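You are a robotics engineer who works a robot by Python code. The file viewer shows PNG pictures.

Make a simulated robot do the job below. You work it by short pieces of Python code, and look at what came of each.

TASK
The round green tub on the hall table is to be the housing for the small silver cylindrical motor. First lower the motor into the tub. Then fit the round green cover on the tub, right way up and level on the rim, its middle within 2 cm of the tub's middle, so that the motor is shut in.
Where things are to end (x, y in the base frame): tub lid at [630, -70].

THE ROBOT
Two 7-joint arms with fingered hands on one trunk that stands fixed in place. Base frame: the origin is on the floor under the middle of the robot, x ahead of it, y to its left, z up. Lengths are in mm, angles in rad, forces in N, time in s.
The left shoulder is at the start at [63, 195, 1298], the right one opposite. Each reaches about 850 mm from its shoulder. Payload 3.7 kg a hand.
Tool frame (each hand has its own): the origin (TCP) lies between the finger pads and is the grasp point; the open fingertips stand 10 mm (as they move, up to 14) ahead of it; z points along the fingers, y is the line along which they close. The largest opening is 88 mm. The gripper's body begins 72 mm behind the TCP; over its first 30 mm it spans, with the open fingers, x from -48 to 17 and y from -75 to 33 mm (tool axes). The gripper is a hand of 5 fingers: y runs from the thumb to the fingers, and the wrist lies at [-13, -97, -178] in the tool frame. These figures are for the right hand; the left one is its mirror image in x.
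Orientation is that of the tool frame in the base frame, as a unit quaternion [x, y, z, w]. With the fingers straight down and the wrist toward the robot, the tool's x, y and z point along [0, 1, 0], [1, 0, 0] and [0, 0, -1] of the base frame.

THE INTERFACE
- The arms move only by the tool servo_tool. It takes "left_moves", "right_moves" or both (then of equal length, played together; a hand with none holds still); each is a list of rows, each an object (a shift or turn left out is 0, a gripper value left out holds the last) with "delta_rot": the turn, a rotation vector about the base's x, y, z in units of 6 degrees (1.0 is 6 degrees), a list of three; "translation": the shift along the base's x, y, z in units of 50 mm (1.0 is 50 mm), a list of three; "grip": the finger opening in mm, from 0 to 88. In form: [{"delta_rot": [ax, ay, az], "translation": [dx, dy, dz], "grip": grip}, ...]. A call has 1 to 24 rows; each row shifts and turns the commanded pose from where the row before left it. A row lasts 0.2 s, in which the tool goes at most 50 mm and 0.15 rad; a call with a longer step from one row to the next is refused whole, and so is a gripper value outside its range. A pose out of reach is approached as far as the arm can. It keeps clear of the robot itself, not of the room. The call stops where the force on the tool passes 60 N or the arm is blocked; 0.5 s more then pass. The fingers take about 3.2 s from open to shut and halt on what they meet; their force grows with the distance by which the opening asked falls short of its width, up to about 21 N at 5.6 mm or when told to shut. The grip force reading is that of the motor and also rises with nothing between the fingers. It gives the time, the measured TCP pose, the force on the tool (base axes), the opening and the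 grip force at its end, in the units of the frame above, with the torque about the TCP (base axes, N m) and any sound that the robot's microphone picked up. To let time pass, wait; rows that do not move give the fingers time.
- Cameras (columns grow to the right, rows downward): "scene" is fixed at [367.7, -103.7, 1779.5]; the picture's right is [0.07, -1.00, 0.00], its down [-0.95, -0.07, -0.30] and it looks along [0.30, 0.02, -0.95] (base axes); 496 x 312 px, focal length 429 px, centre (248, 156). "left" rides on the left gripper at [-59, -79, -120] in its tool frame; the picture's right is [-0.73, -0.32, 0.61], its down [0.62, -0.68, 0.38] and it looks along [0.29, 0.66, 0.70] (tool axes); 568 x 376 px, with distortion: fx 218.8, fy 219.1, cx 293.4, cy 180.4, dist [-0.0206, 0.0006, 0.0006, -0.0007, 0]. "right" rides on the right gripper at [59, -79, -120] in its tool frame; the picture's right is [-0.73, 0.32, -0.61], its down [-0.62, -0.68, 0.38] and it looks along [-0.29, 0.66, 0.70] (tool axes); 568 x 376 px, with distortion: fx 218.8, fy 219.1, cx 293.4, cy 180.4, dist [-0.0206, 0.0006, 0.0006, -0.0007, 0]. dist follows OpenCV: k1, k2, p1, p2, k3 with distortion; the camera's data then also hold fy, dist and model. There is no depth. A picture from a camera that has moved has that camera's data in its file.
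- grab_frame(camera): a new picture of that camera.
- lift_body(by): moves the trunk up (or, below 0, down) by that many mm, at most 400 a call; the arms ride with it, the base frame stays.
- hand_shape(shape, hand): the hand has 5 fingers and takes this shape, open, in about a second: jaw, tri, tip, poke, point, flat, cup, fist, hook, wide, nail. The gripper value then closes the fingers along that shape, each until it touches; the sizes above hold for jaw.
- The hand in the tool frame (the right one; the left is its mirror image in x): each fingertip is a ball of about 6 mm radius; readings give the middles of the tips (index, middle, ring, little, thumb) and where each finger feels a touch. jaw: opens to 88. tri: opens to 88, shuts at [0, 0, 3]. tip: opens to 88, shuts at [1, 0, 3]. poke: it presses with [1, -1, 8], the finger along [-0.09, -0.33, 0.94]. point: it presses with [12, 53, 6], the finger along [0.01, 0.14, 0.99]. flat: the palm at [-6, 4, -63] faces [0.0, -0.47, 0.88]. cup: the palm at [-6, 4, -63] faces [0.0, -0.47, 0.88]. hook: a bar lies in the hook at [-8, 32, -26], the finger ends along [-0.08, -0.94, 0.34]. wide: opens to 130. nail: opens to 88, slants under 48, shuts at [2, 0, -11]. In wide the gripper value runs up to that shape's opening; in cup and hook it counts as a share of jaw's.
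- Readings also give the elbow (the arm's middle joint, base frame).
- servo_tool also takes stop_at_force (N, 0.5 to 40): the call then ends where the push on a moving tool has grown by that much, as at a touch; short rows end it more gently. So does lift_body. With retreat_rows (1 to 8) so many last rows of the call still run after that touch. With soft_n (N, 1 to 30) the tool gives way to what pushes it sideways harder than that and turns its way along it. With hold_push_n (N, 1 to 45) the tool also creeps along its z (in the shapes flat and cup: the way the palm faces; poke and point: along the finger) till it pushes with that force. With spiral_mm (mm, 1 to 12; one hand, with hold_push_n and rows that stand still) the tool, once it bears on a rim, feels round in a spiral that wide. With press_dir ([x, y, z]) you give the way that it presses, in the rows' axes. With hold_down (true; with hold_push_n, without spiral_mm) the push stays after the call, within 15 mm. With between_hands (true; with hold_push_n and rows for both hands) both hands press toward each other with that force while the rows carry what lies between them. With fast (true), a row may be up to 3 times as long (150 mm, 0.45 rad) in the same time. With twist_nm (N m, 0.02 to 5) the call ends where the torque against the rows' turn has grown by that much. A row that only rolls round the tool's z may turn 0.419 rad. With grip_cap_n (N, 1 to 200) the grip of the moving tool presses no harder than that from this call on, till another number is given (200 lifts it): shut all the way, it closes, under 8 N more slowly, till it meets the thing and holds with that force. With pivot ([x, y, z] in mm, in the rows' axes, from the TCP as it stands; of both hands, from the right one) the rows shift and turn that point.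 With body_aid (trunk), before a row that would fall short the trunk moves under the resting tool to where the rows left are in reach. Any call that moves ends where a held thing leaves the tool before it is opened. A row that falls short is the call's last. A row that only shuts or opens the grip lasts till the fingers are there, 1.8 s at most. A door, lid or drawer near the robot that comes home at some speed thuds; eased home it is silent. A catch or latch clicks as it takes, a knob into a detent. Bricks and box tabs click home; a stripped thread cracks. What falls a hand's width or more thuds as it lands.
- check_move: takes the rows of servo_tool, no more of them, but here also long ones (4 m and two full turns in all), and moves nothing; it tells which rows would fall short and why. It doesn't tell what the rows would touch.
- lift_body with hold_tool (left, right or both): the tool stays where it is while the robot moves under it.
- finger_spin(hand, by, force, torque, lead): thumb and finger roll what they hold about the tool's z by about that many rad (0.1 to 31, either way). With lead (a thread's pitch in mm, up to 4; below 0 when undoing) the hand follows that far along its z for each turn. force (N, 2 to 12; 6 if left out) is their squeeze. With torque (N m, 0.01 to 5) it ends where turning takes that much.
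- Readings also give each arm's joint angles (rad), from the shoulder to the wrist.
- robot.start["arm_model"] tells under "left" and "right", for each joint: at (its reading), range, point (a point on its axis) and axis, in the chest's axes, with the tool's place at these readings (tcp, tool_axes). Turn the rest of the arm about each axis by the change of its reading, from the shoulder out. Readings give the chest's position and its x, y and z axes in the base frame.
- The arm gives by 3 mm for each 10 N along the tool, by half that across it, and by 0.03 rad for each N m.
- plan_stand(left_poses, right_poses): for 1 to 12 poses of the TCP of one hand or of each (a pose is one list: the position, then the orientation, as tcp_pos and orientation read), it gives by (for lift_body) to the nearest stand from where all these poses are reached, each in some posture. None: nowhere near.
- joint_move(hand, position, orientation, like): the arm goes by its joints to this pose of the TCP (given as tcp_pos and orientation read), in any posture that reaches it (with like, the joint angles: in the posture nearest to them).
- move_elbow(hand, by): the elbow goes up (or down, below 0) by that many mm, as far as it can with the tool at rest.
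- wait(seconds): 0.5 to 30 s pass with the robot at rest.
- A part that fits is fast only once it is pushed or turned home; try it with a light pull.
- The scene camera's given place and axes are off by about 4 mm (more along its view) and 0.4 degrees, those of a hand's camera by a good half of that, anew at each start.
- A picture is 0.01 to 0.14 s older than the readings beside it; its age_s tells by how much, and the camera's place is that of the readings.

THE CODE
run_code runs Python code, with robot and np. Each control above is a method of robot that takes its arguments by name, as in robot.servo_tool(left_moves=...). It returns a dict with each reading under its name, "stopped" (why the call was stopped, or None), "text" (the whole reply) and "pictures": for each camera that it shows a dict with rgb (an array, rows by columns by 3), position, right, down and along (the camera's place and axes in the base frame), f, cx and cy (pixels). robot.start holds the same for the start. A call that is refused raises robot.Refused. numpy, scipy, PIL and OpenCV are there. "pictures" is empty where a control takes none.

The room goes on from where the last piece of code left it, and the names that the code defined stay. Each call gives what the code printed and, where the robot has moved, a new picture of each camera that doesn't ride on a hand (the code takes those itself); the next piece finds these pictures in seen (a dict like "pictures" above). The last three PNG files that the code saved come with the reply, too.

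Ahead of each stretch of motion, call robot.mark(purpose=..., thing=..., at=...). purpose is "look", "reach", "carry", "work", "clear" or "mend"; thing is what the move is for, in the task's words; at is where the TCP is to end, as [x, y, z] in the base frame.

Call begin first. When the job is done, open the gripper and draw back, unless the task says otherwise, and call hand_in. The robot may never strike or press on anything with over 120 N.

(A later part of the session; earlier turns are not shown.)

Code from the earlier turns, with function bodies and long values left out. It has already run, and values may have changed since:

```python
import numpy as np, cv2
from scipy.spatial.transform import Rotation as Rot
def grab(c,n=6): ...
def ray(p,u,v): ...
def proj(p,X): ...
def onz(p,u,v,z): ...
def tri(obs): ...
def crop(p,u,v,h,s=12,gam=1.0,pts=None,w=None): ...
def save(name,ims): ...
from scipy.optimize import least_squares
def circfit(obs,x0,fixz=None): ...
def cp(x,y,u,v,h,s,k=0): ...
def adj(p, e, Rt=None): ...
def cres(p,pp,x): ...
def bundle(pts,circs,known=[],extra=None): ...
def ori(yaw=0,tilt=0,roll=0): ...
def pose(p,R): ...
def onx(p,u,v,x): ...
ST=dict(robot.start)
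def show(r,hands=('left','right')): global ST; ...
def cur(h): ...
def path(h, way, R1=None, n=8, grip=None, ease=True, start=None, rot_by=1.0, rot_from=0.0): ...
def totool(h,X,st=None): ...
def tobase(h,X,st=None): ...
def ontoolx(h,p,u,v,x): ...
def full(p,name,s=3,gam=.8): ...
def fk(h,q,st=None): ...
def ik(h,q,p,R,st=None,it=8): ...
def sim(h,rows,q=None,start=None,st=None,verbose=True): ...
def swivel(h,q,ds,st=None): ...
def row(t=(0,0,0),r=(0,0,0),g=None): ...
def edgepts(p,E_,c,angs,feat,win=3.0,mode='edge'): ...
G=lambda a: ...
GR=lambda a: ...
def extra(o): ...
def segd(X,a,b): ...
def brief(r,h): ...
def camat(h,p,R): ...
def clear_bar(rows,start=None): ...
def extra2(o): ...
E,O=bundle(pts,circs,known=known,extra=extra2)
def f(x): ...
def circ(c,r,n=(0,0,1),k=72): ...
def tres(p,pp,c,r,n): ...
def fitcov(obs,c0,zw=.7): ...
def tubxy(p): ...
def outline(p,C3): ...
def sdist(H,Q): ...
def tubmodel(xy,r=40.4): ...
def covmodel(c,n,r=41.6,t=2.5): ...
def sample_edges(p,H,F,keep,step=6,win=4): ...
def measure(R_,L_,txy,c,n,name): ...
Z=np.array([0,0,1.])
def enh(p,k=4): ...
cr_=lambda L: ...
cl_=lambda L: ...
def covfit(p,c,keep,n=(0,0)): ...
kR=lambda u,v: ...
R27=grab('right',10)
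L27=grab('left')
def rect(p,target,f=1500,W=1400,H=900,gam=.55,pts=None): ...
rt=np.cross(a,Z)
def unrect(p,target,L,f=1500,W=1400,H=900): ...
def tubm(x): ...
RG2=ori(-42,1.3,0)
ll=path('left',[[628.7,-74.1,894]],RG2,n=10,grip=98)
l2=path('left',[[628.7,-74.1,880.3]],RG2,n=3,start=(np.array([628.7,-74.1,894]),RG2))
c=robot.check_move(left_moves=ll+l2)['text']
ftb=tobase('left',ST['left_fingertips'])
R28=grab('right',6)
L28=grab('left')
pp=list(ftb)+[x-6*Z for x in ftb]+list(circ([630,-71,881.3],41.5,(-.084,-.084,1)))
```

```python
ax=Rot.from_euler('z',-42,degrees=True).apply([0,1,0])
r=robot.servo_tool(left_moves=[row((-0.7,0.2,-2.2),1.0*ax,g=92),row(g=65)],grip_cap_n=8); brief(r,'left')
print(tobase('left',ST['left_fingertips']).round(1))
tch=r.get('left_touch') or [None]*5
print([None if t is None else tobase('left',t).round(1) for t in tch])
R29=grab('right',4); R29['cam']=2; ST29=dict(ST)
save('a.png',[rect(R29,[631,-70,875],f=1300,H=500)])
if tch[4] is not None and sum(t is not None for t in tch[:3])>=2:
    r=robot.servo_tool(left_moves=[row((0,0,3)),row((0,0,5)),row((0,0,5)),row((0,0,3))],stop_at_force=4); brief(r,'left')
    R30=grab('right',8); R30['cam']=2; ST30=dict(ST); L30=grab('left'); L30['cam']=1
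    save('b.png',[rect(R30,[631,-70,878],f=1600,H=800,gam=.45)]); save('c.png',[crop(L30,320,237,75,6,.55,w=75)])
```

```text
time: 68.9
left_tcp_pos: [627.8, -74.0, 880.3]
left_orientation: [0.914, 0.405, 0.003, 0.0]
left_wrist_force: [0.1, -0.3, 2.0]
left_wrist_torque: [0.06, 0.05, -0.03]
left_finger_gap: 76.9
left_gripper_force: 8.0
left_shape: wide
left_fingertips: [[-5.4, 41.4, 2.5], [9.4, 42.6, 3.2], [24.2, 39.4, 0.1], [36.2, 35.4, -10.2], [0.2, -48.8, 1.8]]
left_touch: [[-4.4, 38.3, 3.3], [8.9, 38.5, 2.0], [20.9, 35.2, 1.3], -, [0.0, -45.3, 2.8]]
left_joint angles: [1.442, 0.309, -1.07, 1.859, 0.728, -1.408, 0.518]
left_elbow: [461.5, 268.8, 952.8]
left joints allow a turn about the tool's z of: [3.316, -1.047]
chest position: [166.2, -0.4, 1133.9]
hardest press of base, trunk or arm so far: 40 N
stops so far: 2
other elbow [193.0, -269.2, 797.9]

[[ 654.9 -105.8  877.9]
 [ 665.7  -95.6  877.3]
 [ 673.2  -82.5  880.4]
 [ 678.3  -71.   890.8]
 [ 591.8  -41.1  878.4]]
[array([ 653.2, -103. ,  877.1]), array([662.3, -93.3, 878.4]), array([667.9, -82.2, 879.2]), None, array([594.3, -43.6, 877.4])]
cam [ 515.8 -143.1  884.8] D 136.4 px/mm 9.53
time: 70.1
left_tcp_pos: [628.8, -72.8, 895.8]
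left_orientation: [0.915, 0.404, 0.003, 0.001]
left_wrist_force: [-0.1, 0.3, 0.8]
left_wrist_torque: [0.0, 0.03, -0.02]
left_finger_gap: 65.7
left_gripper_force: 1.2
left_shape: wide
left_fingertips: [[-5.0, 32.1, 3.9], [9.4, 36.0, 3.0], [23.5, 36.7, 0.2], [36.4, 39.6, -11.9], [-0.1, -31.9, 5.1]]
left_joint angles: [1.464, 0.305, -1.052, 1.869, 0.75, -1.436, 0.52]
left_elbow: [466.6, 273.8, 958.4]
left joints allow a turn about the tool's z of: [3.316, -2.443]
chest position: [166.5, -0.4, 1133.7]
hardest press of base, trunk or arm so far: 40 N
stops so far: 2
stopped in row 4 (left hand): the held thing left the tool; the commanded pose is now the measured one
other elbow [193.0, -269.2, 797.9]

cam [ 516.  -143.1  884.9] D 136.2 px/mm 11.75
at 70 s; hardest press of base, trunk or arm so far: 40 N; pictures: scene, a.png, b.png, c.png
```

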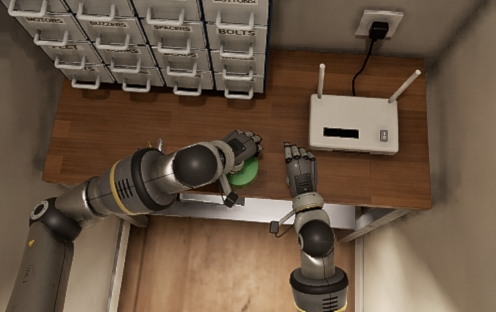

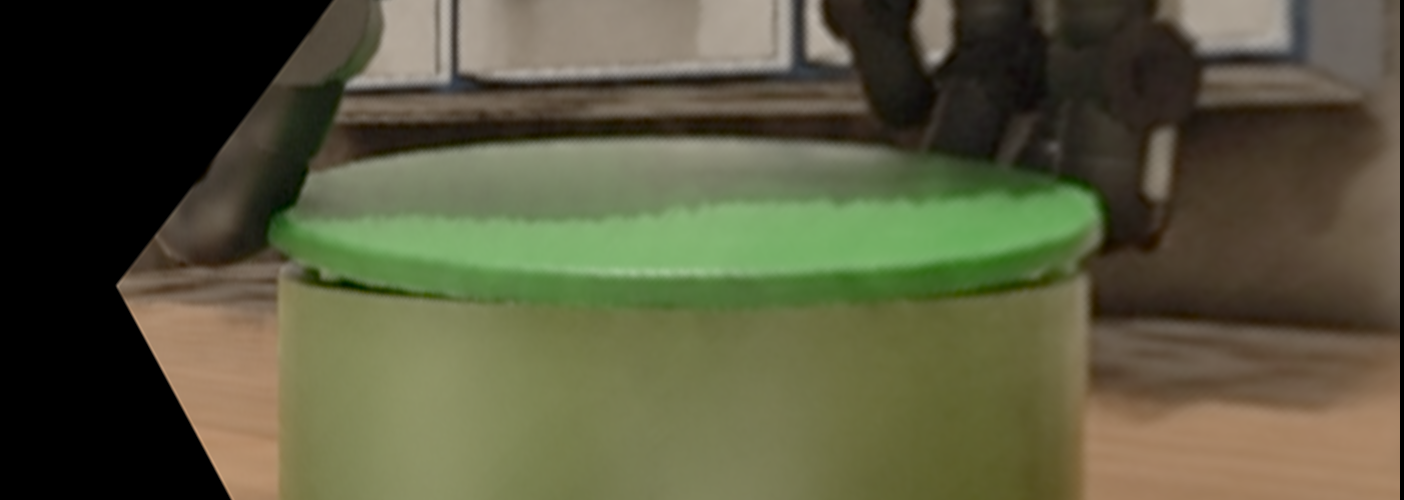

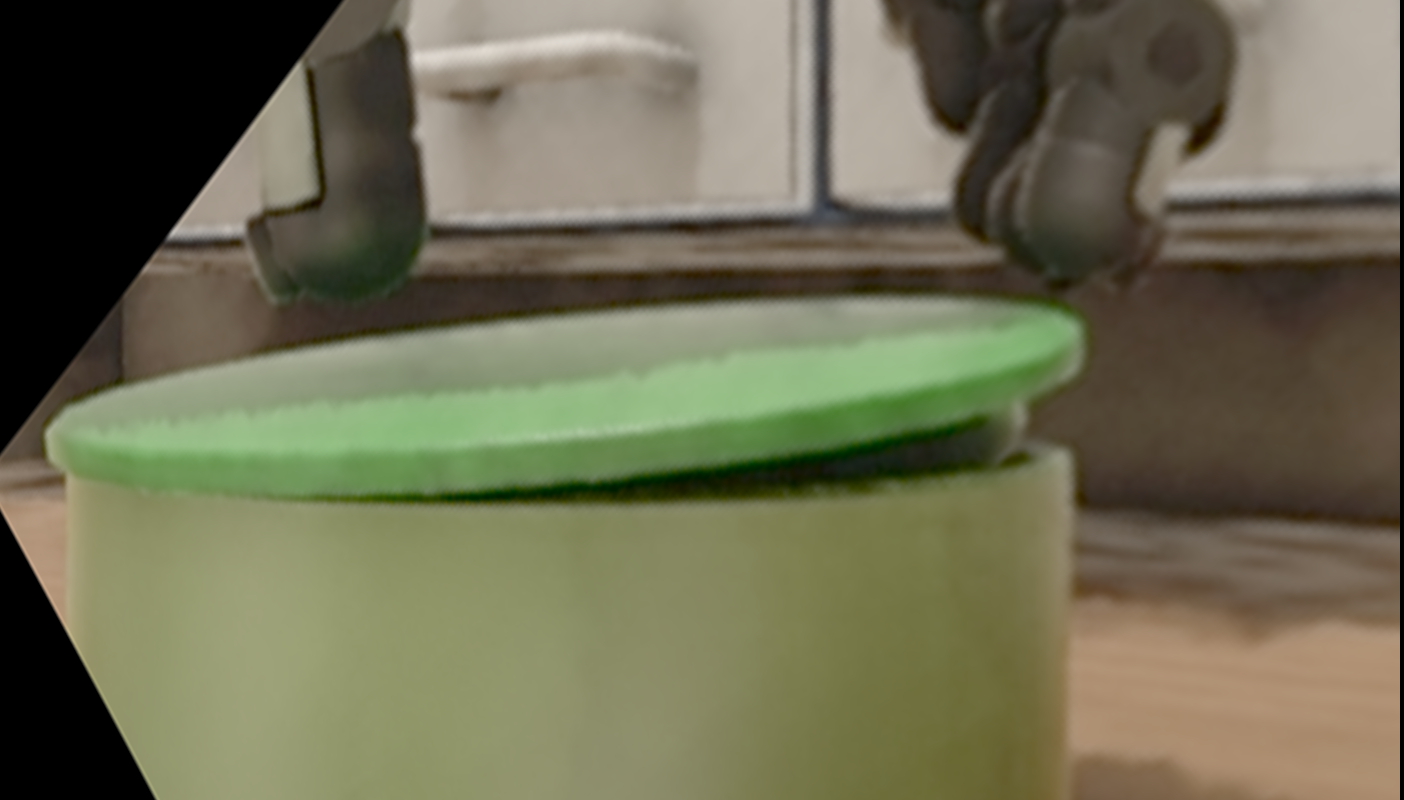

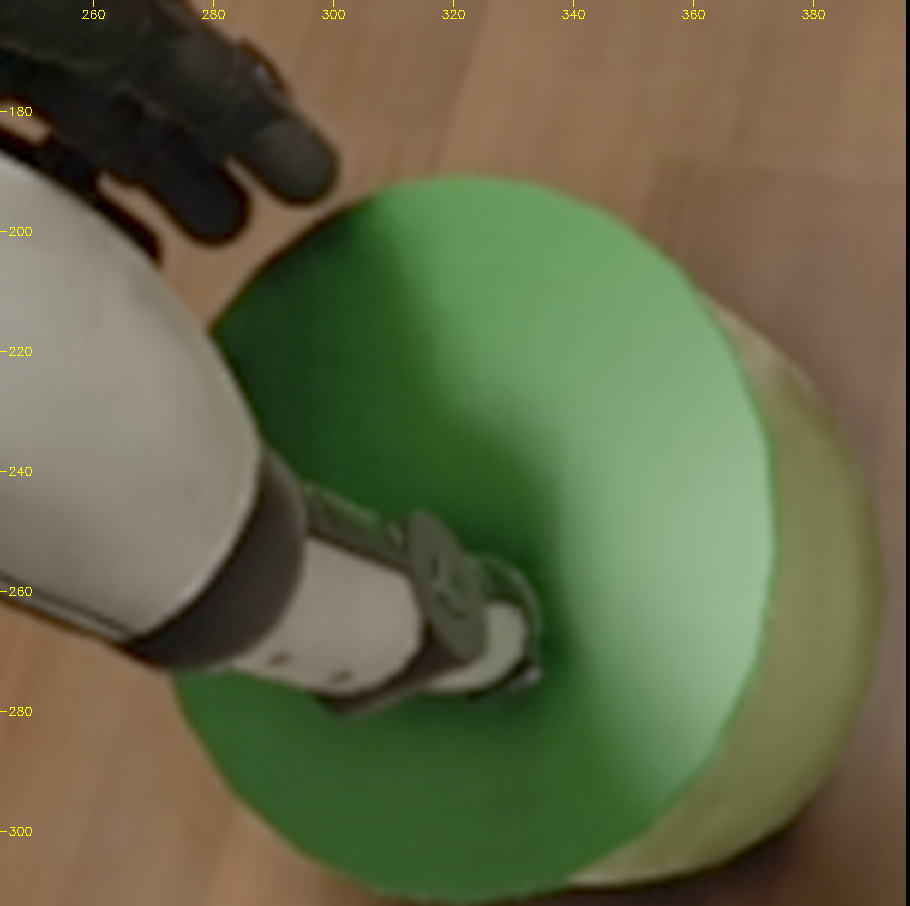

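```python
pa=adj(R30,E[2]); U=lambda L:unrect(R30,[631,-70,878],L,f=1600,H=800)
ec=U([(46,440),(60,408),(130,380),(250,352),(400,328),(560,310),(720,299),(880,295),(1000,298),(1065,308),(1085,345),(1060,380),(980,412),(860,442),(720,466),(560,487),(400,497),(250,499),(120,488),(62,470)])
sc=least_squares(lambda x:np.r_[sdist(outline(pa,covmodel(x[:3],[x[3]-1,x[4]-1,1],x[5],t=x[6])),ec),(x[5]-41.5)*5],[622,-62,881,.88,.98,41.5,3],diff_step=[1e-4,1e-3,1e-4,2e-3,2e-3,1e-3,1e-2])
print('cover',sc.x[[0,1,2,5,6]].round(2),'tilt',np.degrees(sc.x[3:5]-1).round(1),sc.fun.std().round(2))
n=np.array([sc.x[3]-1,sc.x[4]-1,1]);n/=np.linalg.norm(n)
er=U([(500,503),(650,503),(800,497),(950,485),(1040,470),(1071,455)]); es=U([(66,520),(64,590),(1070,550),(1068,750)])
st=least_squares(lambda x:np.r_[tres(pa,er,x[:3],40.05,(0,0,1)),sdist(outline(pa,tubm([x[0],x[1],40.05,833,x[2]])),es)],[622,-62,874],diff_step=[1e-4,1e-3,1e-4])
print('tub rim',st.x.round(2),st.fun.round(1))
pp=list(circ(sc.x[:3]-8*n,36.4,n))+list(circ(st.x,37.6))
save('a.png',[rect(R30,st.x+24*rt+3*Z,f=3600,H=700,gam=.4),]);save('b.png',[rect(R30,st.x+24*rt+3*Z,f=3600,H=700,gam=.4,pts=pp)])
covfit(L30,[622,-62,878.3],lambda u,v:(u>285 and v<285 and (u>350 or v<215)) or (u<335 and v>284),n=(n[0],n[1]))
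S30=grab('scene');save('c.png',[crop(S30,238,168,32,12,.6)])
```

```text
cover [623.68 -62.3  881.87  41.5    2.25] tilt [-8.   0.7] 0.25
tub rim [623.68 -62.62 874.09] [-0.  -0.2 -0.1  0.1  0.2 -0.3 -0.4  0.4  0.  -0.3]
cam [ 516.  -143.1  884.9] D 134.7 px/mm 26.72
cam [ 516.  -143.1  884.9] D 134.7 px/mm 26.72
cover [623.  -64.   41.8] tilt [-6.   1.5] rms 0.17
at 70 s; hardest press of base, trunk or arm so far: 40 N; pictures: a.png, b.png, c.png
```

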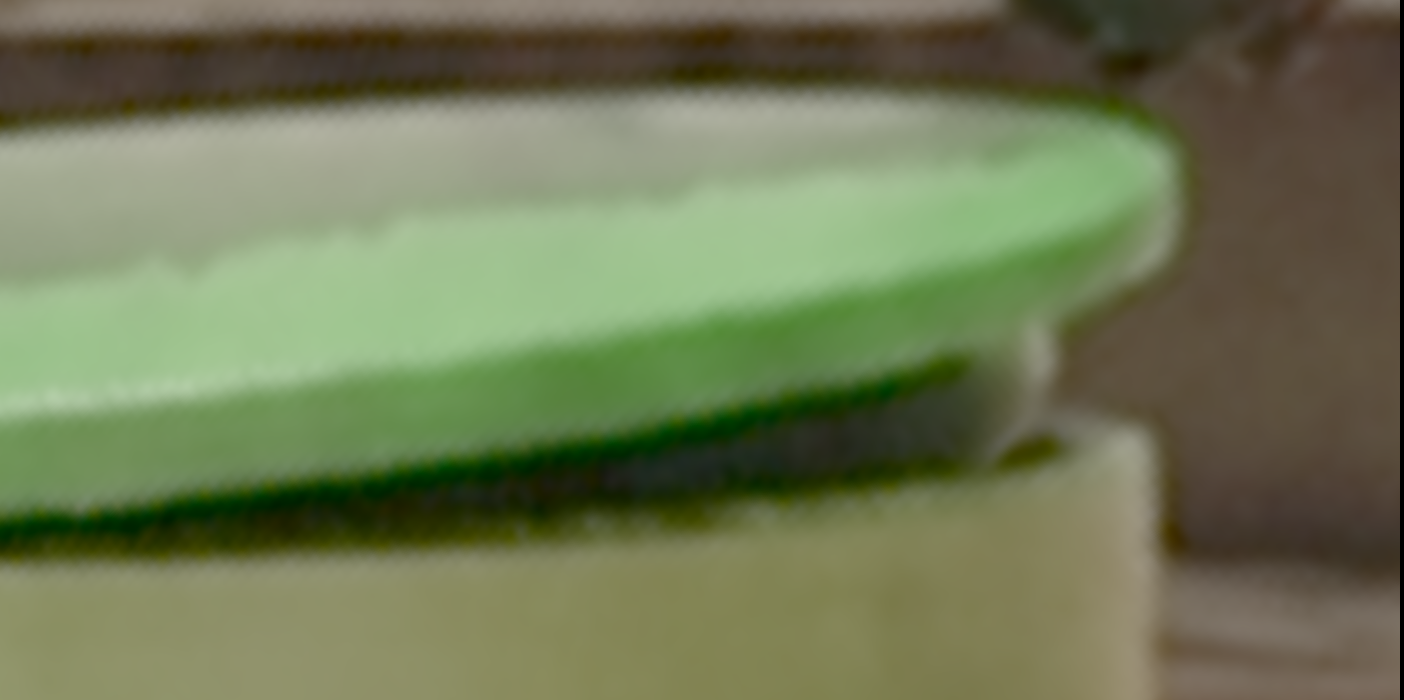

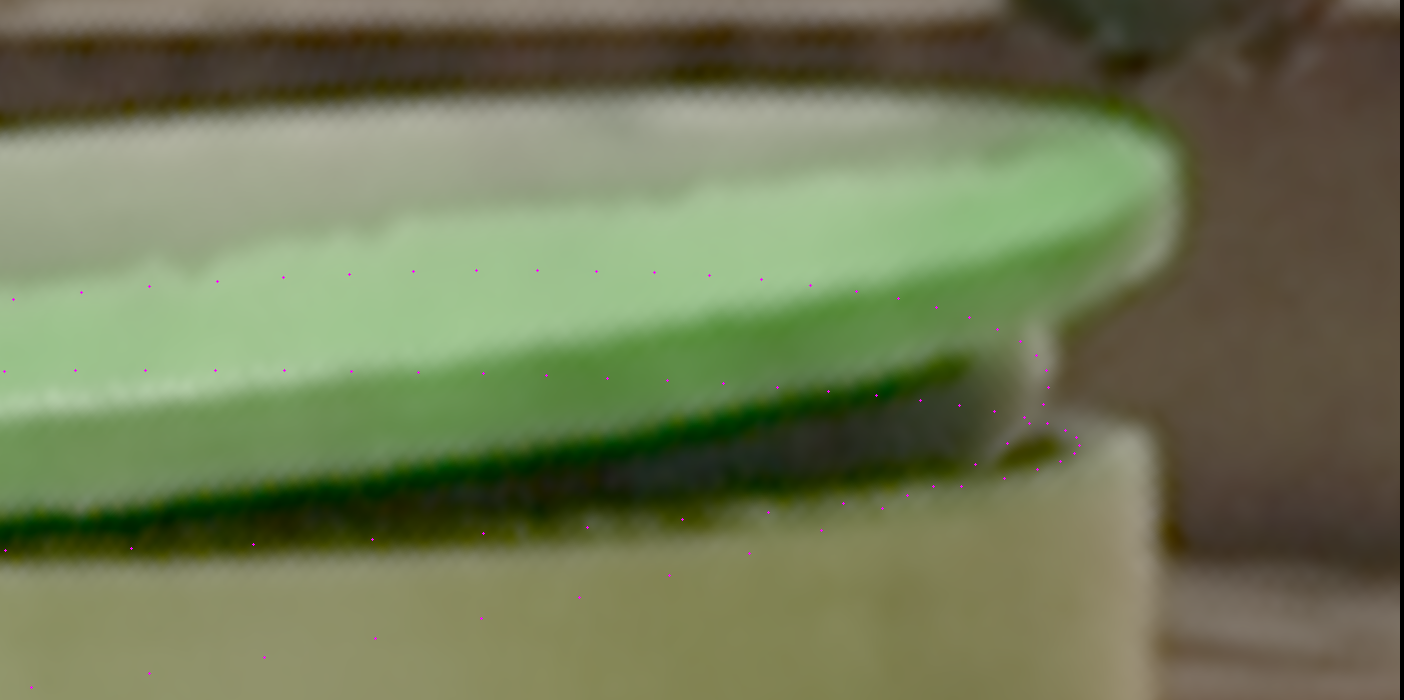

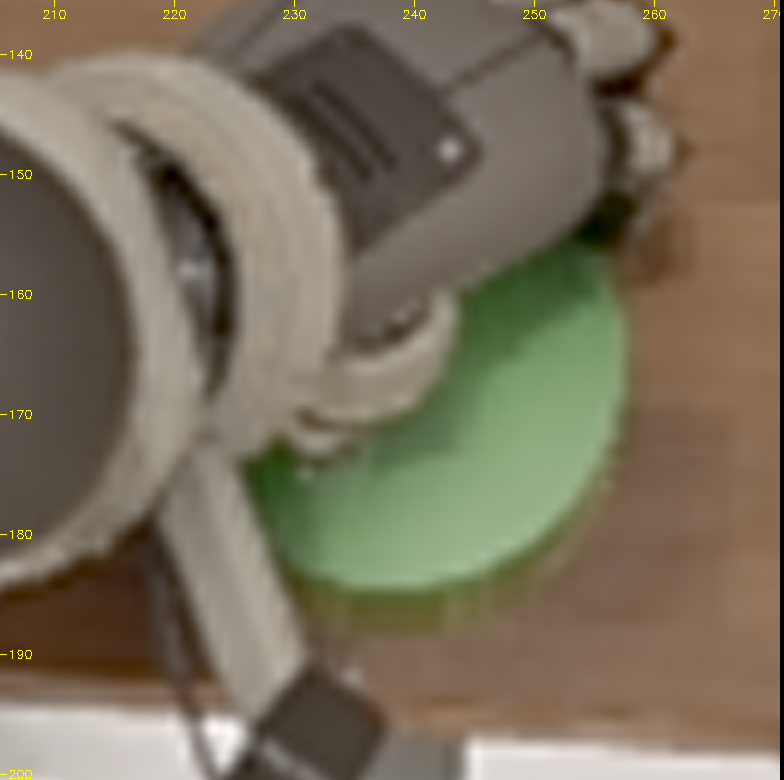

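```python
RP_=ori(-7,2.5,0)
g=np.array([623.5,-63,889.5])-Rot.from_euler('z',-7,degrees=True).apply([-3,1,0]); print(g)
robot.mark(purpose='mend',thing='round green cover',at=[float(round(a)) for a in g])
p,R=cur('left')
ll=path('left',[p+[0,0,7],g+[0,0,14],g+[0,0,7]],RP_,n=8,grip=44)
sim('left',ll)
c=robot.check_move(left_moves=ll)['text'];print(c)
if c.startswith('every row'):
    r=robot.servo_tool(left_moves=ll+[row((0,0,-1.5))]*8,stop_at_force=4,grip_cap_n=200); brief(r,'left')
def touches(r):
    print([None if t is None else tobase('left',t).round(1).tolist() for t in (r.get('left_touch') or [])])
touches(r)
R31=grab('right',6); R31['cam']=2
save('a.png',[rect(R31,[624,-63,876],f=1600,H=600,gam=.45)])
```

```text
[626.35576911 -64.35815418 889.5       ]
left tcp [626. -64. 896.] elbow [462. 236. 944.] wrist [ 524.  -39. 1070.] q [ 1.43  0.2  -1.09  1.92  0.38 -1.78  1.08] table gap 157 max|y| 268
every row is in reach
left fingertips at the last pose, as now bent (base frame): [[657.0, -74.0, 893.0], [663.0, -61.0, 894.0], [665.0, -47.0, 897.0], [668.0, -34.0, 909.0], [594.0, -62.0, 889.0]]
time: 73.5
left_tcp_pos: [626.1, -65.1, 889.9]
left_orientation: [0.748, 0.663, 0.015, 0.018]
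left_wrist_force: [0.1, 0.1, 0.2]
left_wrist_torque: [0.0, -0.03, 0.01]
left_finger_gap: 44.2
left_gripper_force: 0.1
left_shape: wide
left_fingertips: [[-5.0, 27.4, 2.8], [9.7, 27.8, 3.8], [23.0, 28.1, -0.4], [35.2, 30.1, -10.3], [0.7, -28.6, 3.4]]
left_touch: [[-8.4, 30.8, 9.4], [6.0, 26.9, 10.6], -, -, -]
left_joint angles: [1.463, 0.223, -1.145, 1.922, 0.405, -1.754, 1.138]
left_elbow: [466.0, 243.3, 950.7]
left joints allow a turn about the tool's z of: [4.014, -1.745]
chest position: [166.7, -0.5, 1133.5]
hardest press of base, trunk or arm so far: 40 N
stops so far: 2
stopped in row 14 (left hand): the force on the tool changed by as much as was asked; the commanded pose now lies on the row's line, as far along as the tool got
other elbow [193.0, -269.2, 797.9]

[[656.1, -77.2, 882.0], [654.0, -62.4, 880.6], None, None, None]
cam [ 515.9 -143.2  884.7] D 134.6 px/mm 11.89
at 73 s; hardest press of base, trunk or arm so far: 40 N; pictures: scene, a.png
```

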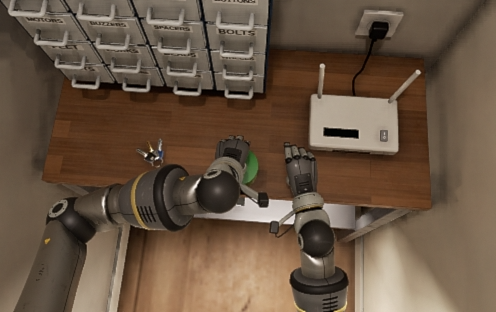

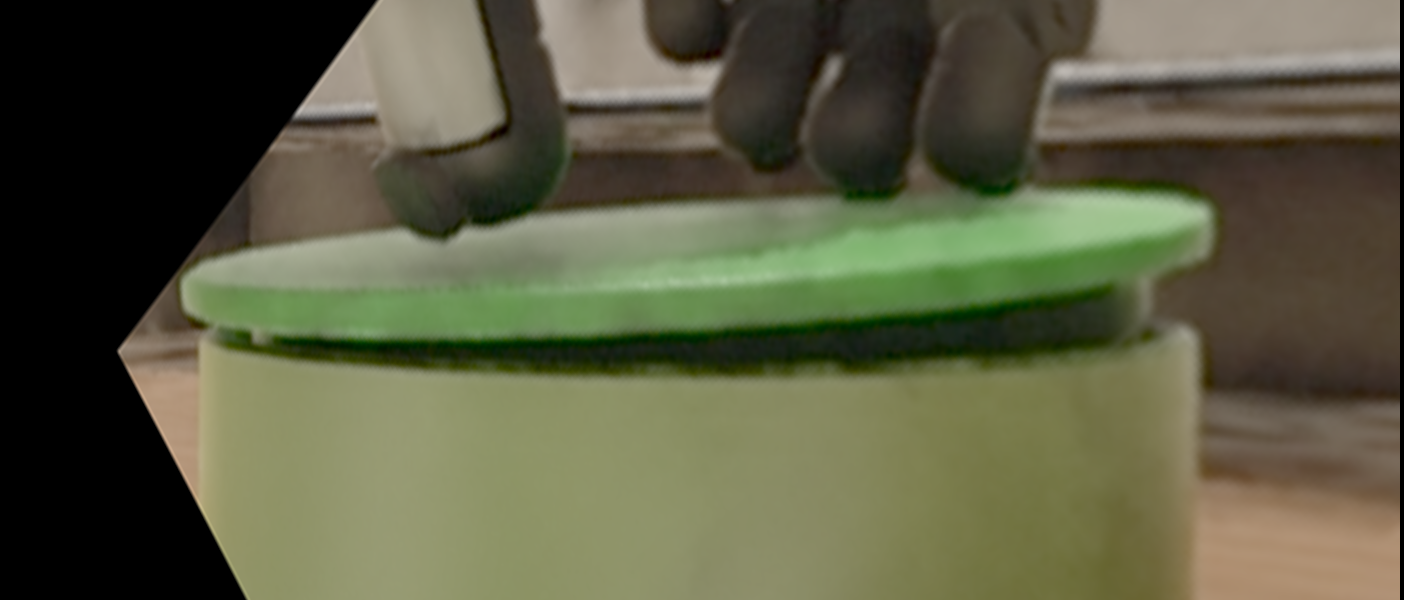

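```python
dl=np.array([np.cos(np.radians(135)),np.sin(np.radians(135)),0])
r=robot.servo_tool(left_moves=[row()]*3+[row(0.6*dl)]*6+[row()]*2,hold_push_n=2.5,press_dir=[0,0,-1]); brief(r,'left'); touches(r)
R32=grab('right',6); R32['cam']=2; L32=grab('left'); L32['cam']=1
save('a.png',[np.vstack([rect(R31,[624,-63,876],f=1600,H=400,gam=.45),rect(R32,[624,-63,876],f=1600,H=400,gam=.45)])])
```

```text
time: 75.8
left_tcp_pos: [623.7, -62.9, 889.5]
left_orientation: [0.748, 0.663, 0.013, 0.018]
left_wrist_force: [0.8, -0.7, 2.3]
left_mean force: [0.41, -0.16, 2.53]
left_wrist_torque: [-0.04, -0.08, 0.01]
left_finger_gap: 44.2
left_gripper_force: 0.2
left_shape: wide
left_fingertips: [[-5.0, 27.4, 2.8], [9.7, 27.8, 3.8], [23.0, 28.1, -0.4], [35.2, 30.1, -10.3], [0.7, -28.6, 3.4]]
left_touch: [[-8.0, 29.0, 10.2], [5.3, 26.7, 9.9], -, -, -]
left_joint angles: [1.457, 0.23, -1.145, 1.936, 0.403, -1.758, 1.141]
left_elbow: [465.6, 243.6, 949.7]
left joints allow a turn about the tool's z of: [4.014, -1.745]
chest position: [166.5, -0.5, 1133.6]
hardest press of base, trunk or arm so far: 40 N
stops so far: 2
other elbow [193.0, -269.2, 797.9]

[[651.9, -74.4, 880.6], [651.2, -60.9, 880.8], None, None, None]
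cam [ 515.9 -143.2  884.7] D 134.6 px/mm 11.89
cam [ 515.9 -143.1  884.9] D 134.5 px/mm 11.9
at 76 s; hardest press of base, trunk or arm so far: 40 N; pictures: scene, a.png
```

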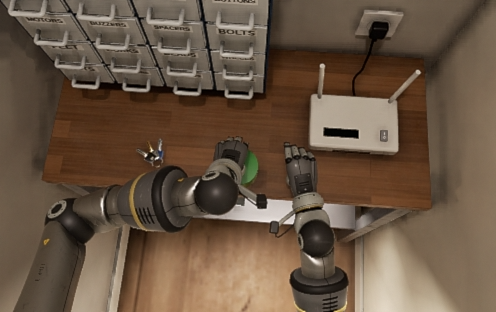

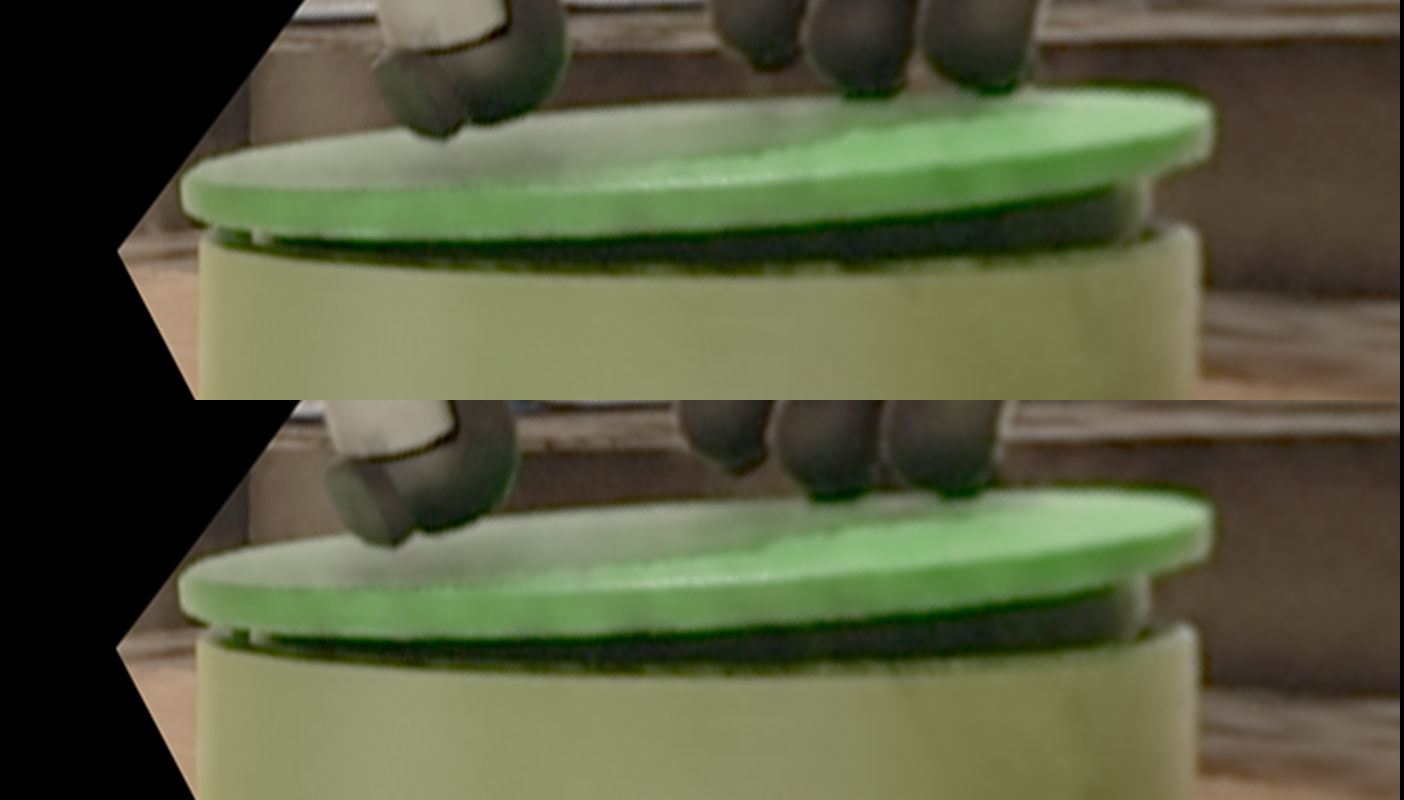

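```python
def sidefit(p,L,target=[624,-63,876],f=1600,H=400,x0=[623.5,-62.5,882]):
    pa=adj(p,E[2]); ec=unrect(p,target,L,f=f,H=H)
    sc=least_squares(lambda x:np.r_[sdist(outline(pa,covmodel(x[:3],[x[3]-1,x[4]-1,1],x[5],t=x[6])),ec),(x[5]-41.5)*5,(x[6]-2.9)*3],list(x0)+[.96,1.02,41.5,3],diff_step=[1e-4,1e-3,1e-4,2e-3,2e-3,1e-3,1e-2])
    t=np.degrees(sc.x[3:5]-1)
    print('cover',sc.x[[0,1,2,5,6]].round(2),'tilt',t.round(1),'high az',np.degrees(np.arctan2(-t[1],-t[0])).round(),sc.fun.std().round(2)); return sc.x
x=sidefit(R32,[(179,190),(192,167),(260,147),(350,132),(560,112),(700,102),(900,93),(1080,87),(1170,92),(1210,110),(1210,148),(1130,177),(1000,196),(850,212),(700,226),(550,237),(400,238),(280,232),(200,220)])
covfit(L32,[623,-63,879],lambda u,v:(u>312 and v<275) or (u<325 and v>284),n=(x[3]-1,x[4]-1))
n=np.array([x[3]-1,x[4]-1,1]);n/=np.linalg.norm(n)
pa=adj(R32,E[2]); a=np.array([623.6,-62.5,0.])-pa['position']; a[2]=0; a/=np.linalg.norm(a); rt=np.cross(a,Z); C0=np.array([623.6,-62.5,876.])
save('a.png',[rect(R32,C0-35*rt,f=4500,W=800,H=500,gam=.4),rect(R32,C0+35*rt,f=4500,W=800,H=500,gam=.4)])
save('b.png',[crop(L32,320,237,72,7,.5,w=72)])
```

```text
cover [624.05 -62.37 882.04  41.5    2.81] tilt [-4.6  1.3] high az -16.0 0.3
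cover [625.4 -62.4  41.8] tilt [-3.7  2.4] rms 0.17
cam [ 515.9 -143.1  884.9] D 139.0 px/mm 32.38
cam [ 515.9 -143.1  884.9] D 139.0 px/mm 32.38
at 76 s; hardest press of base, trunk or arm so far: 40 N; pictures: a.png, b.png
```

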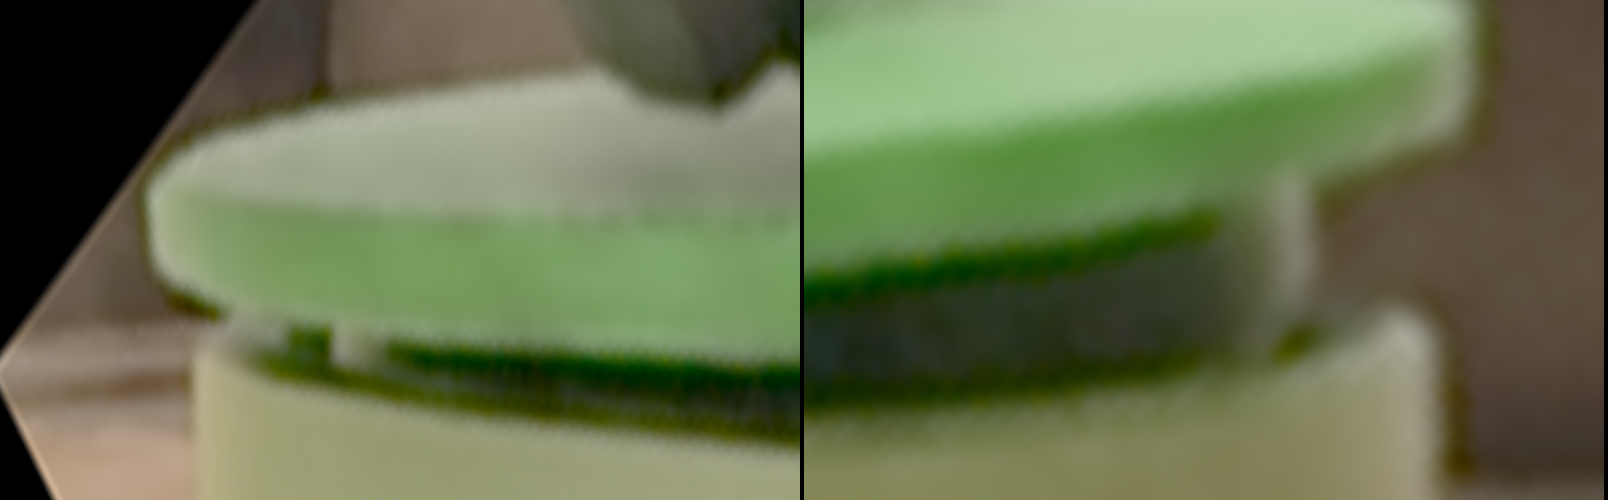

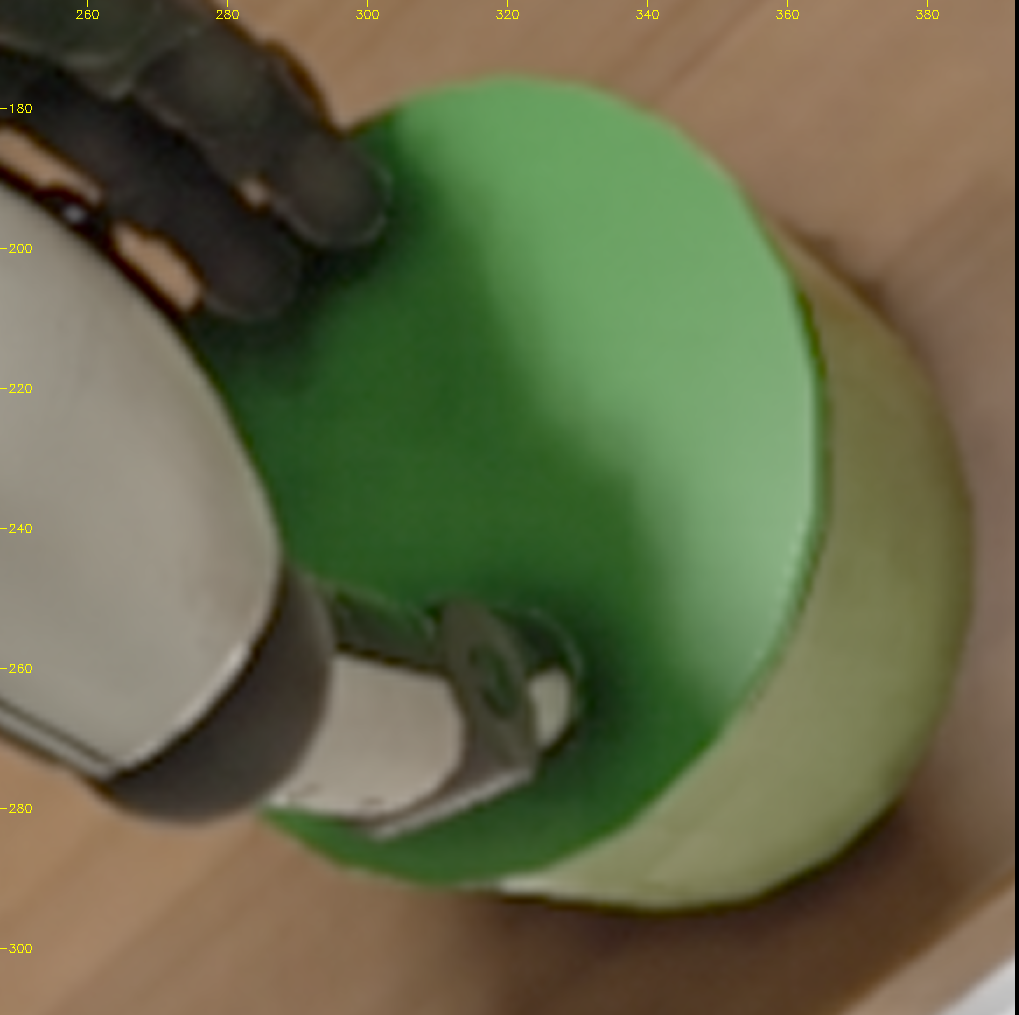

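```python
robot.mark(purpose='work',thing='round green cover',at=[623,-63,883])
dl=np.array([np.cos(np.radians(145)),np.sin(np.radians(145)),0])
r=robot.servo_tool(left_moves=[row(0.4*dl)]*6+[row()]*2,hold_push_n=15,press_dir=[0,0,-1]); brief(r,'left'); touches(r)
R33=grab('right',2); R33['cam']=2
save('a.png',[np.vstack([rect(R32,[624,-63,876],f=1600,H=400,gam=.45),rect(R33,[624,-63,876],f=1600,H=400,gam=.45)])])
```

```text
time: 77.8
left_tcp_pos: [621.6, -63.1, 888.8]
left_orientation: [0.749, 0.662, 0.019, 0.027]
left_wrist_force: [-0.2, 0.2, 14.3]
left_mean force: [-0.64, 0.51, 13.89]
left_wrist_torque: [-0.15, -0.41, -0.02]
left_finger_gap: 44.6
left_gripper_force: 0.0
left_shape: wide
left_fingertips: [[-5.0, 27.4, 2.8], [9.7, 27.8, 3.8], [23.0, 28.1, -0.4], [35.2, 30.1, -10.3], [0.4, -29.1, 1.4]]
left_touch: [[-7.9, 30.3, 10.2], [6.0, 26.7, 9.4], -, -, -]
left_joint angles: [1.447, 0.237, -1.15, 1.946, 0.38, -1.744, 1.147]
left_elbow: [463.4, 247.8, 950.5]
left joints allow a turn about the tool's z of: [4.014, -1.745]
chest position: [166.4, 0.6, 1131.9]
hardest press of base, trunk or arm so far: 40 N
stops so far: 2
other elbow [193.0, -269.2, 797.9]

[[651.3, -74.8, 880.7], [649.4, -60.6, 881.1], None, None, None]
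cam [ 515.9 -143.1  884.9] D 134.5 px/mm 11.9
cam [ 513.2 -141.8  885. ] D 135.9 px/mm 11.77
at 78 s; hardest press of base, trunk or arm so far: 40 N; pictures: scene, a.png
```

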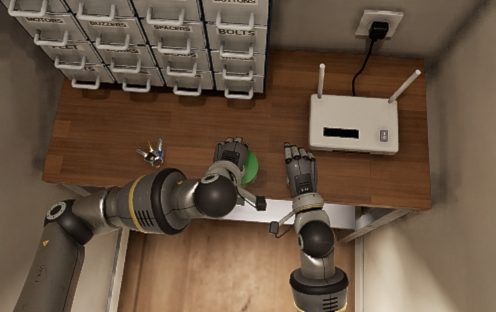

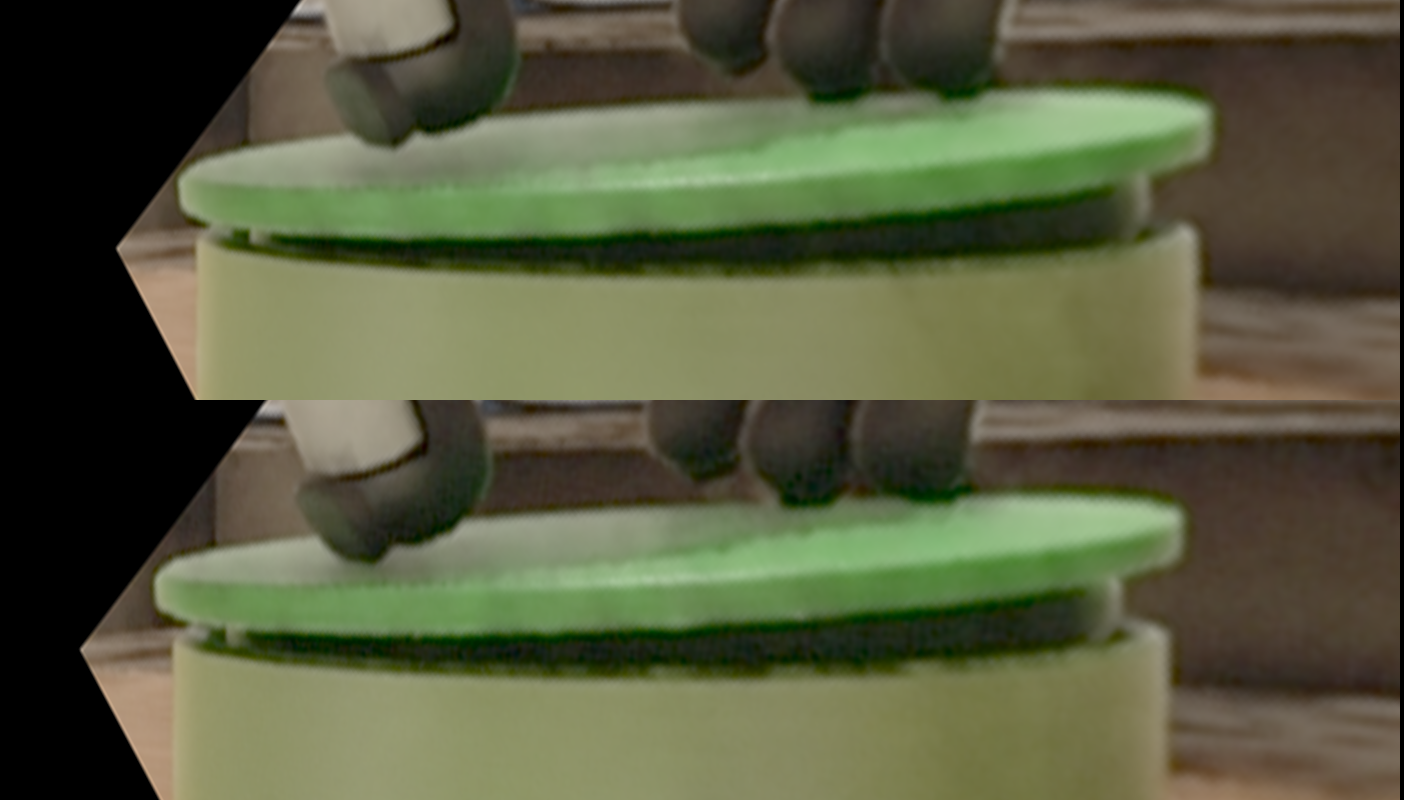

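```python
dl=np.array([np.cos(np.radians(130)),np.sin(np.radians(130)),0])
r=robot.servo_tool(left_moves=[row(0.9*dl)]*5+[row()]*4,hold_push_n=45,press_dir=[0,0,-1]); brief(r,'left'); touches(r)
R34=grab('right',1); R34['cam']=2
r=robot.servo_tool(left_moves=[row(-0.7*dl)]*5+[row()]*3,hold_push_n=2,press_dir=[0,0,-1]); brief(r,'left'); touches(r)
R35=grab('right',4); R35['cam']=2
save('a.png',[np.vstack([rect(p,[622,-62,876],f=1600,H=400,gam=.45) for p in (R33,R34,R35)])])
```

```text
time: 80.0
left_tcp_pos: [619.9, -62.6, 889.5]
left_orientation: [0.748, 0.662, 0.019, 0.036]
left_wrist_force: [4.4, -1.6, 45.6]
left_mean force: [3.69, -2.72, 44.73]
left_wrist_torque: [-0.01, -0.18, -0.01]
left_finger_gap: 44.6
left_gripper_force: 0.2
left_shape: wide
left_fingertips: [[-4.6, 27.4, 2.6], [9.2, 28.8, 3.2], [23.0, 28.1, -0.4], [35.2, 30.1, -10.3], [-1.1, -28.5, 3.3]]
left_touch: [[-7.8, 28.0, 9.8], [8.5, 29.0, 9.8], -, -, [-4.1, -30.7, 9.8]]
left_joint angles: [1.435, 0.246, -1.147, 1.958, 0.365, -1.731, 1.148]
left_elbow: [461.3, 249.3, 946.7]
left joints allow a turn about the tool's z of: [4.014, -1.745]
chest position: [163.8, 1.0, 1133.2]
hardest press of base, trunk or arm so far: 40 N
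stops so far: 2
other elbow [185.3, -271.8, 796.1]

[[647.4, -74.0, 882.1], [650.4, -57.9, 881.9], None, None, [589.8, -63.3, 877.4]]
time: 81.9
left_tcp_pos: [619.1, -61.4, 888.8]
left_orientation: [0.748, 0.663, 0.016, 0.019]
left_wrist_force: [-1.4, 0.1, 3.9]
left_mean force: [-0.09, 0.05, 1.63]
left_wrist_torque: [-0.04, -0.11, 0.01]
left_finger_gap: 44.1
left_gripper_force: 0.0
left_shape: wide
left_fingertips: [[-4.2, 28.0, 2.9], [9.1, 27.9, 2.6], [23.0, 28.1, -0.4], [35.2, 30.1, -10.3], [-0.4, -29.2, 3.6]]
left_touch: [[-7.4, 30.3, 10.7], [4.3, 27.2, 10.1], -, -, -]
left_joint angles: [1.442, 0.234, -1.136, 1.95, 0.389, -1.766, 1.134]
left_elbow: [465.3, 243.0, 947.2]
left joints allow a turn about the tool's z of: [4.014, -1.745]
chest position: [167.1, 0.1, 1131.6]
hardest press of base, trunk or arm so far: 40 N
stops so far: 2
other elbow [187.8, -273.0, 797.1]

[[648.8, -72.5, 879.6], [647.1, -60.5, 880.1], None, None, None]
cam [ 513.2 -141.8  885. ] D 134.9 px/mm 11.86
cam [ 514.1 -142.9  884.8] D 134.8 px/mm 11.87
cam [ 515.6 -143.   887.2] D 133.7 px/mm 11.97
at 82 s; hardest press of base, trunk or arm so far: 40 N; pictures: scene, a.png
```

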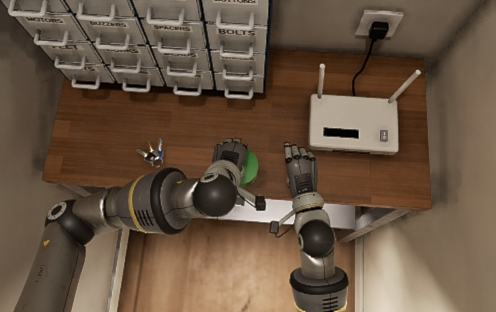

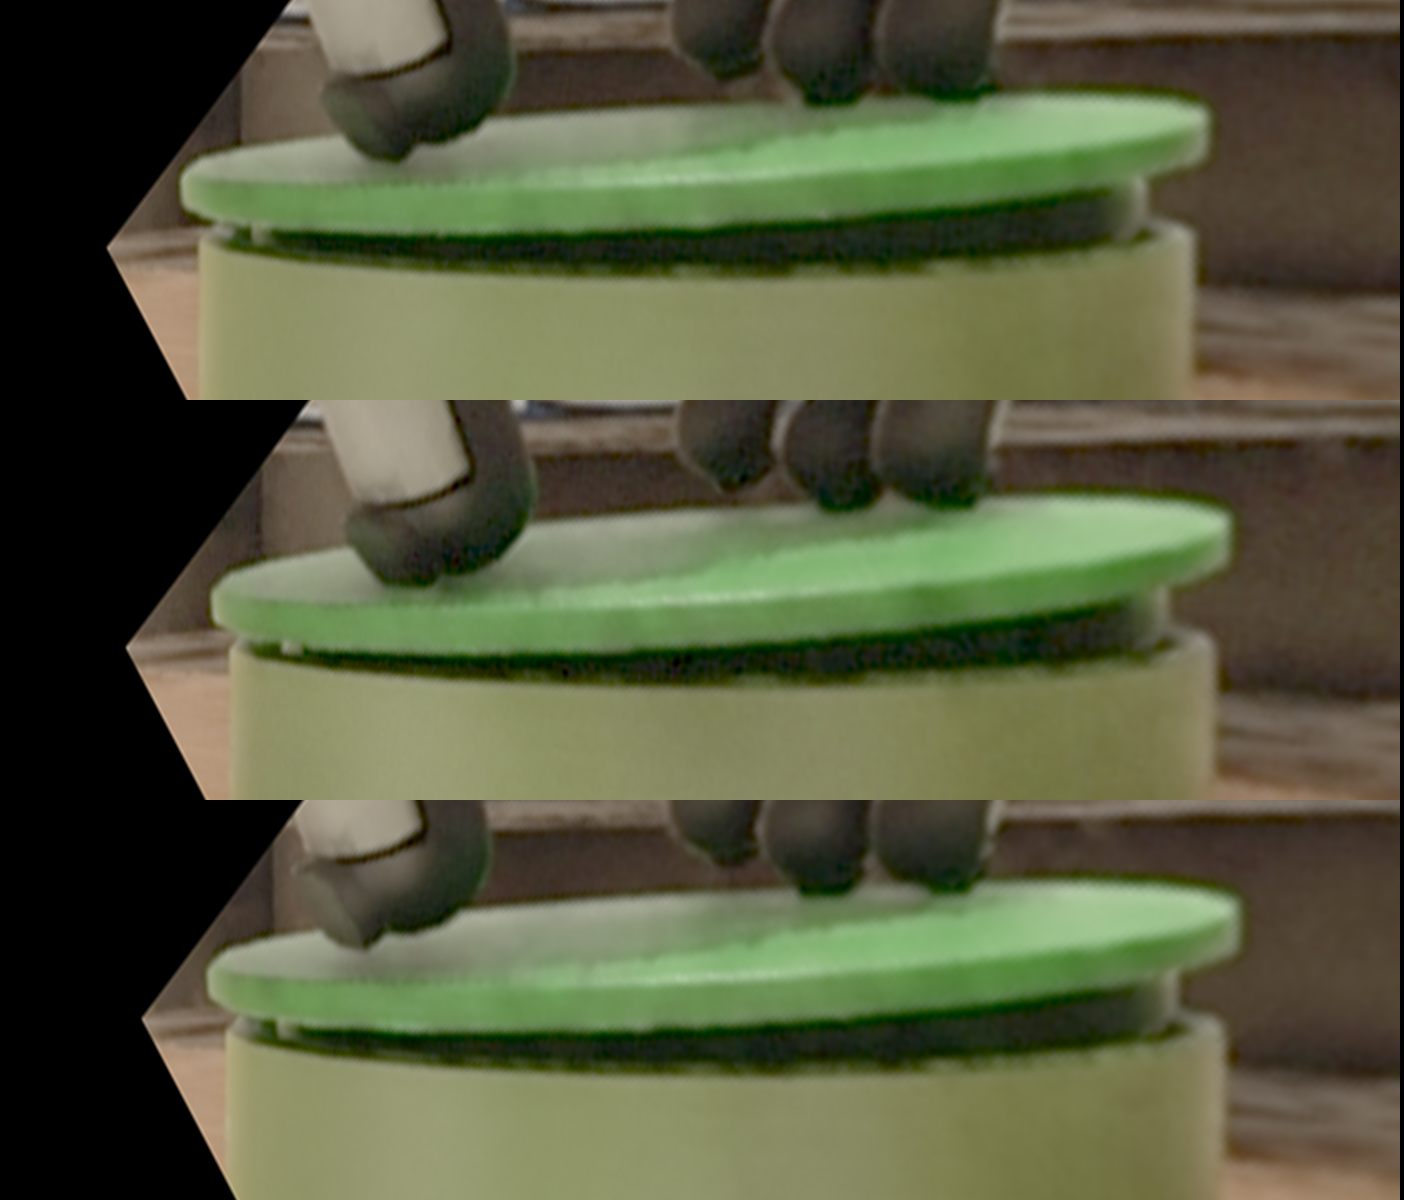

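```python
RG3=ori(-14,9.5,3)
print(RG3.apply([[-5,41.6,3.0],[9.6,42.7,3.2],[23,39,0],[0,-48.5,2.0]]).round(1))
robot.mark(purpose='mend',thing='round green cover',at=[624,-66,876])
p,R=cur('left')
ll=[row((0,0,4)),row((0,0,5),g=102)]+path('left',[[623,-64,902],[623.5,-66,895]],RG3,n=9,start=(p+[0,0,8],R),grip=102)
r=robot.servo_tool(left_moves=ll); brief(r,'left')
ftb=tobase('left',ST['left_fingertips']); print(ftb.round(1))
R36=grab('right',6); R36['cam']=2; L36=grab('left'); L36['cam']=1
save('a.png',[rect(R36,[624,-63,876],f=1300,H=600,gam=.45,pts=list(ftb)+[x-6*Z for x in ftb])])
x_,e_=covfit(L36,[623,-63,878.2],lambda u,v:(u>292 and v<280 and (u>345 or v<215)) or (u<320 and v>290),n=(-.07,.03))
save('b.png',[crop(L36,320,237,80,6,.5,w=75,pts=e_)])
```

```text
[[ 39.  -15.    4.2]
 [ 43.7  -1.2   3.4]
 [ 43.1  12.9   5.2]
 [-46.1  11.4 -10. ]]
time: 84.4
left_tcp_pos: [625.1, -64.9, 892.2]
left_orientation: [0.786, 0.612, 0.028, 0.08]
left_wrist_force: [-0.5, 0.0, 0.3]
left_wrist_torque: [0.01, 0.05, -0.04]
left_finger_gap: 98.4
left_gripper_force: 0.1
left_shape: wide
left_fingertips: [[-5.5, 54.5, 0.0], [8.9, 56.9, -0.2], [22.5, 57.5, -2.6], [36.1, 53.2, -20.9], [0.1, -57.6, -2.9]]
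left_joint angles: [1.41, 0.304, -1.136, 2.016, 0.349, -1.59, 1.072]
left_elbow: [456.4, 268.1, 938.4]
left joints allow a turn about the tool's z of: [4.014, -1.745]
chest position: [167.5, 0.1, 1131.4]
hardest press of base, trunk or arm so far: 40 N
stops so far: 2
other elbow [187.8, -273.0, 797.1]

[[675.9 -83.2 901.2]
 [681.8 -69.8 901. ]
 [685.4 -56.6 902.8]
 [682.1 -40.7 919.4]
 [569.5 -50.8 885.8]]
cam [ 516.3 -142.8  885.9] D 134.0 px/mm 9.7
cover [624.5 -62.1  41.6] tilt [-3.9  2.3] rms 0.7
at 84 s; hardest press of base, trunk or arm so far: 40 N; pictures: scene, a.png, b.png
```

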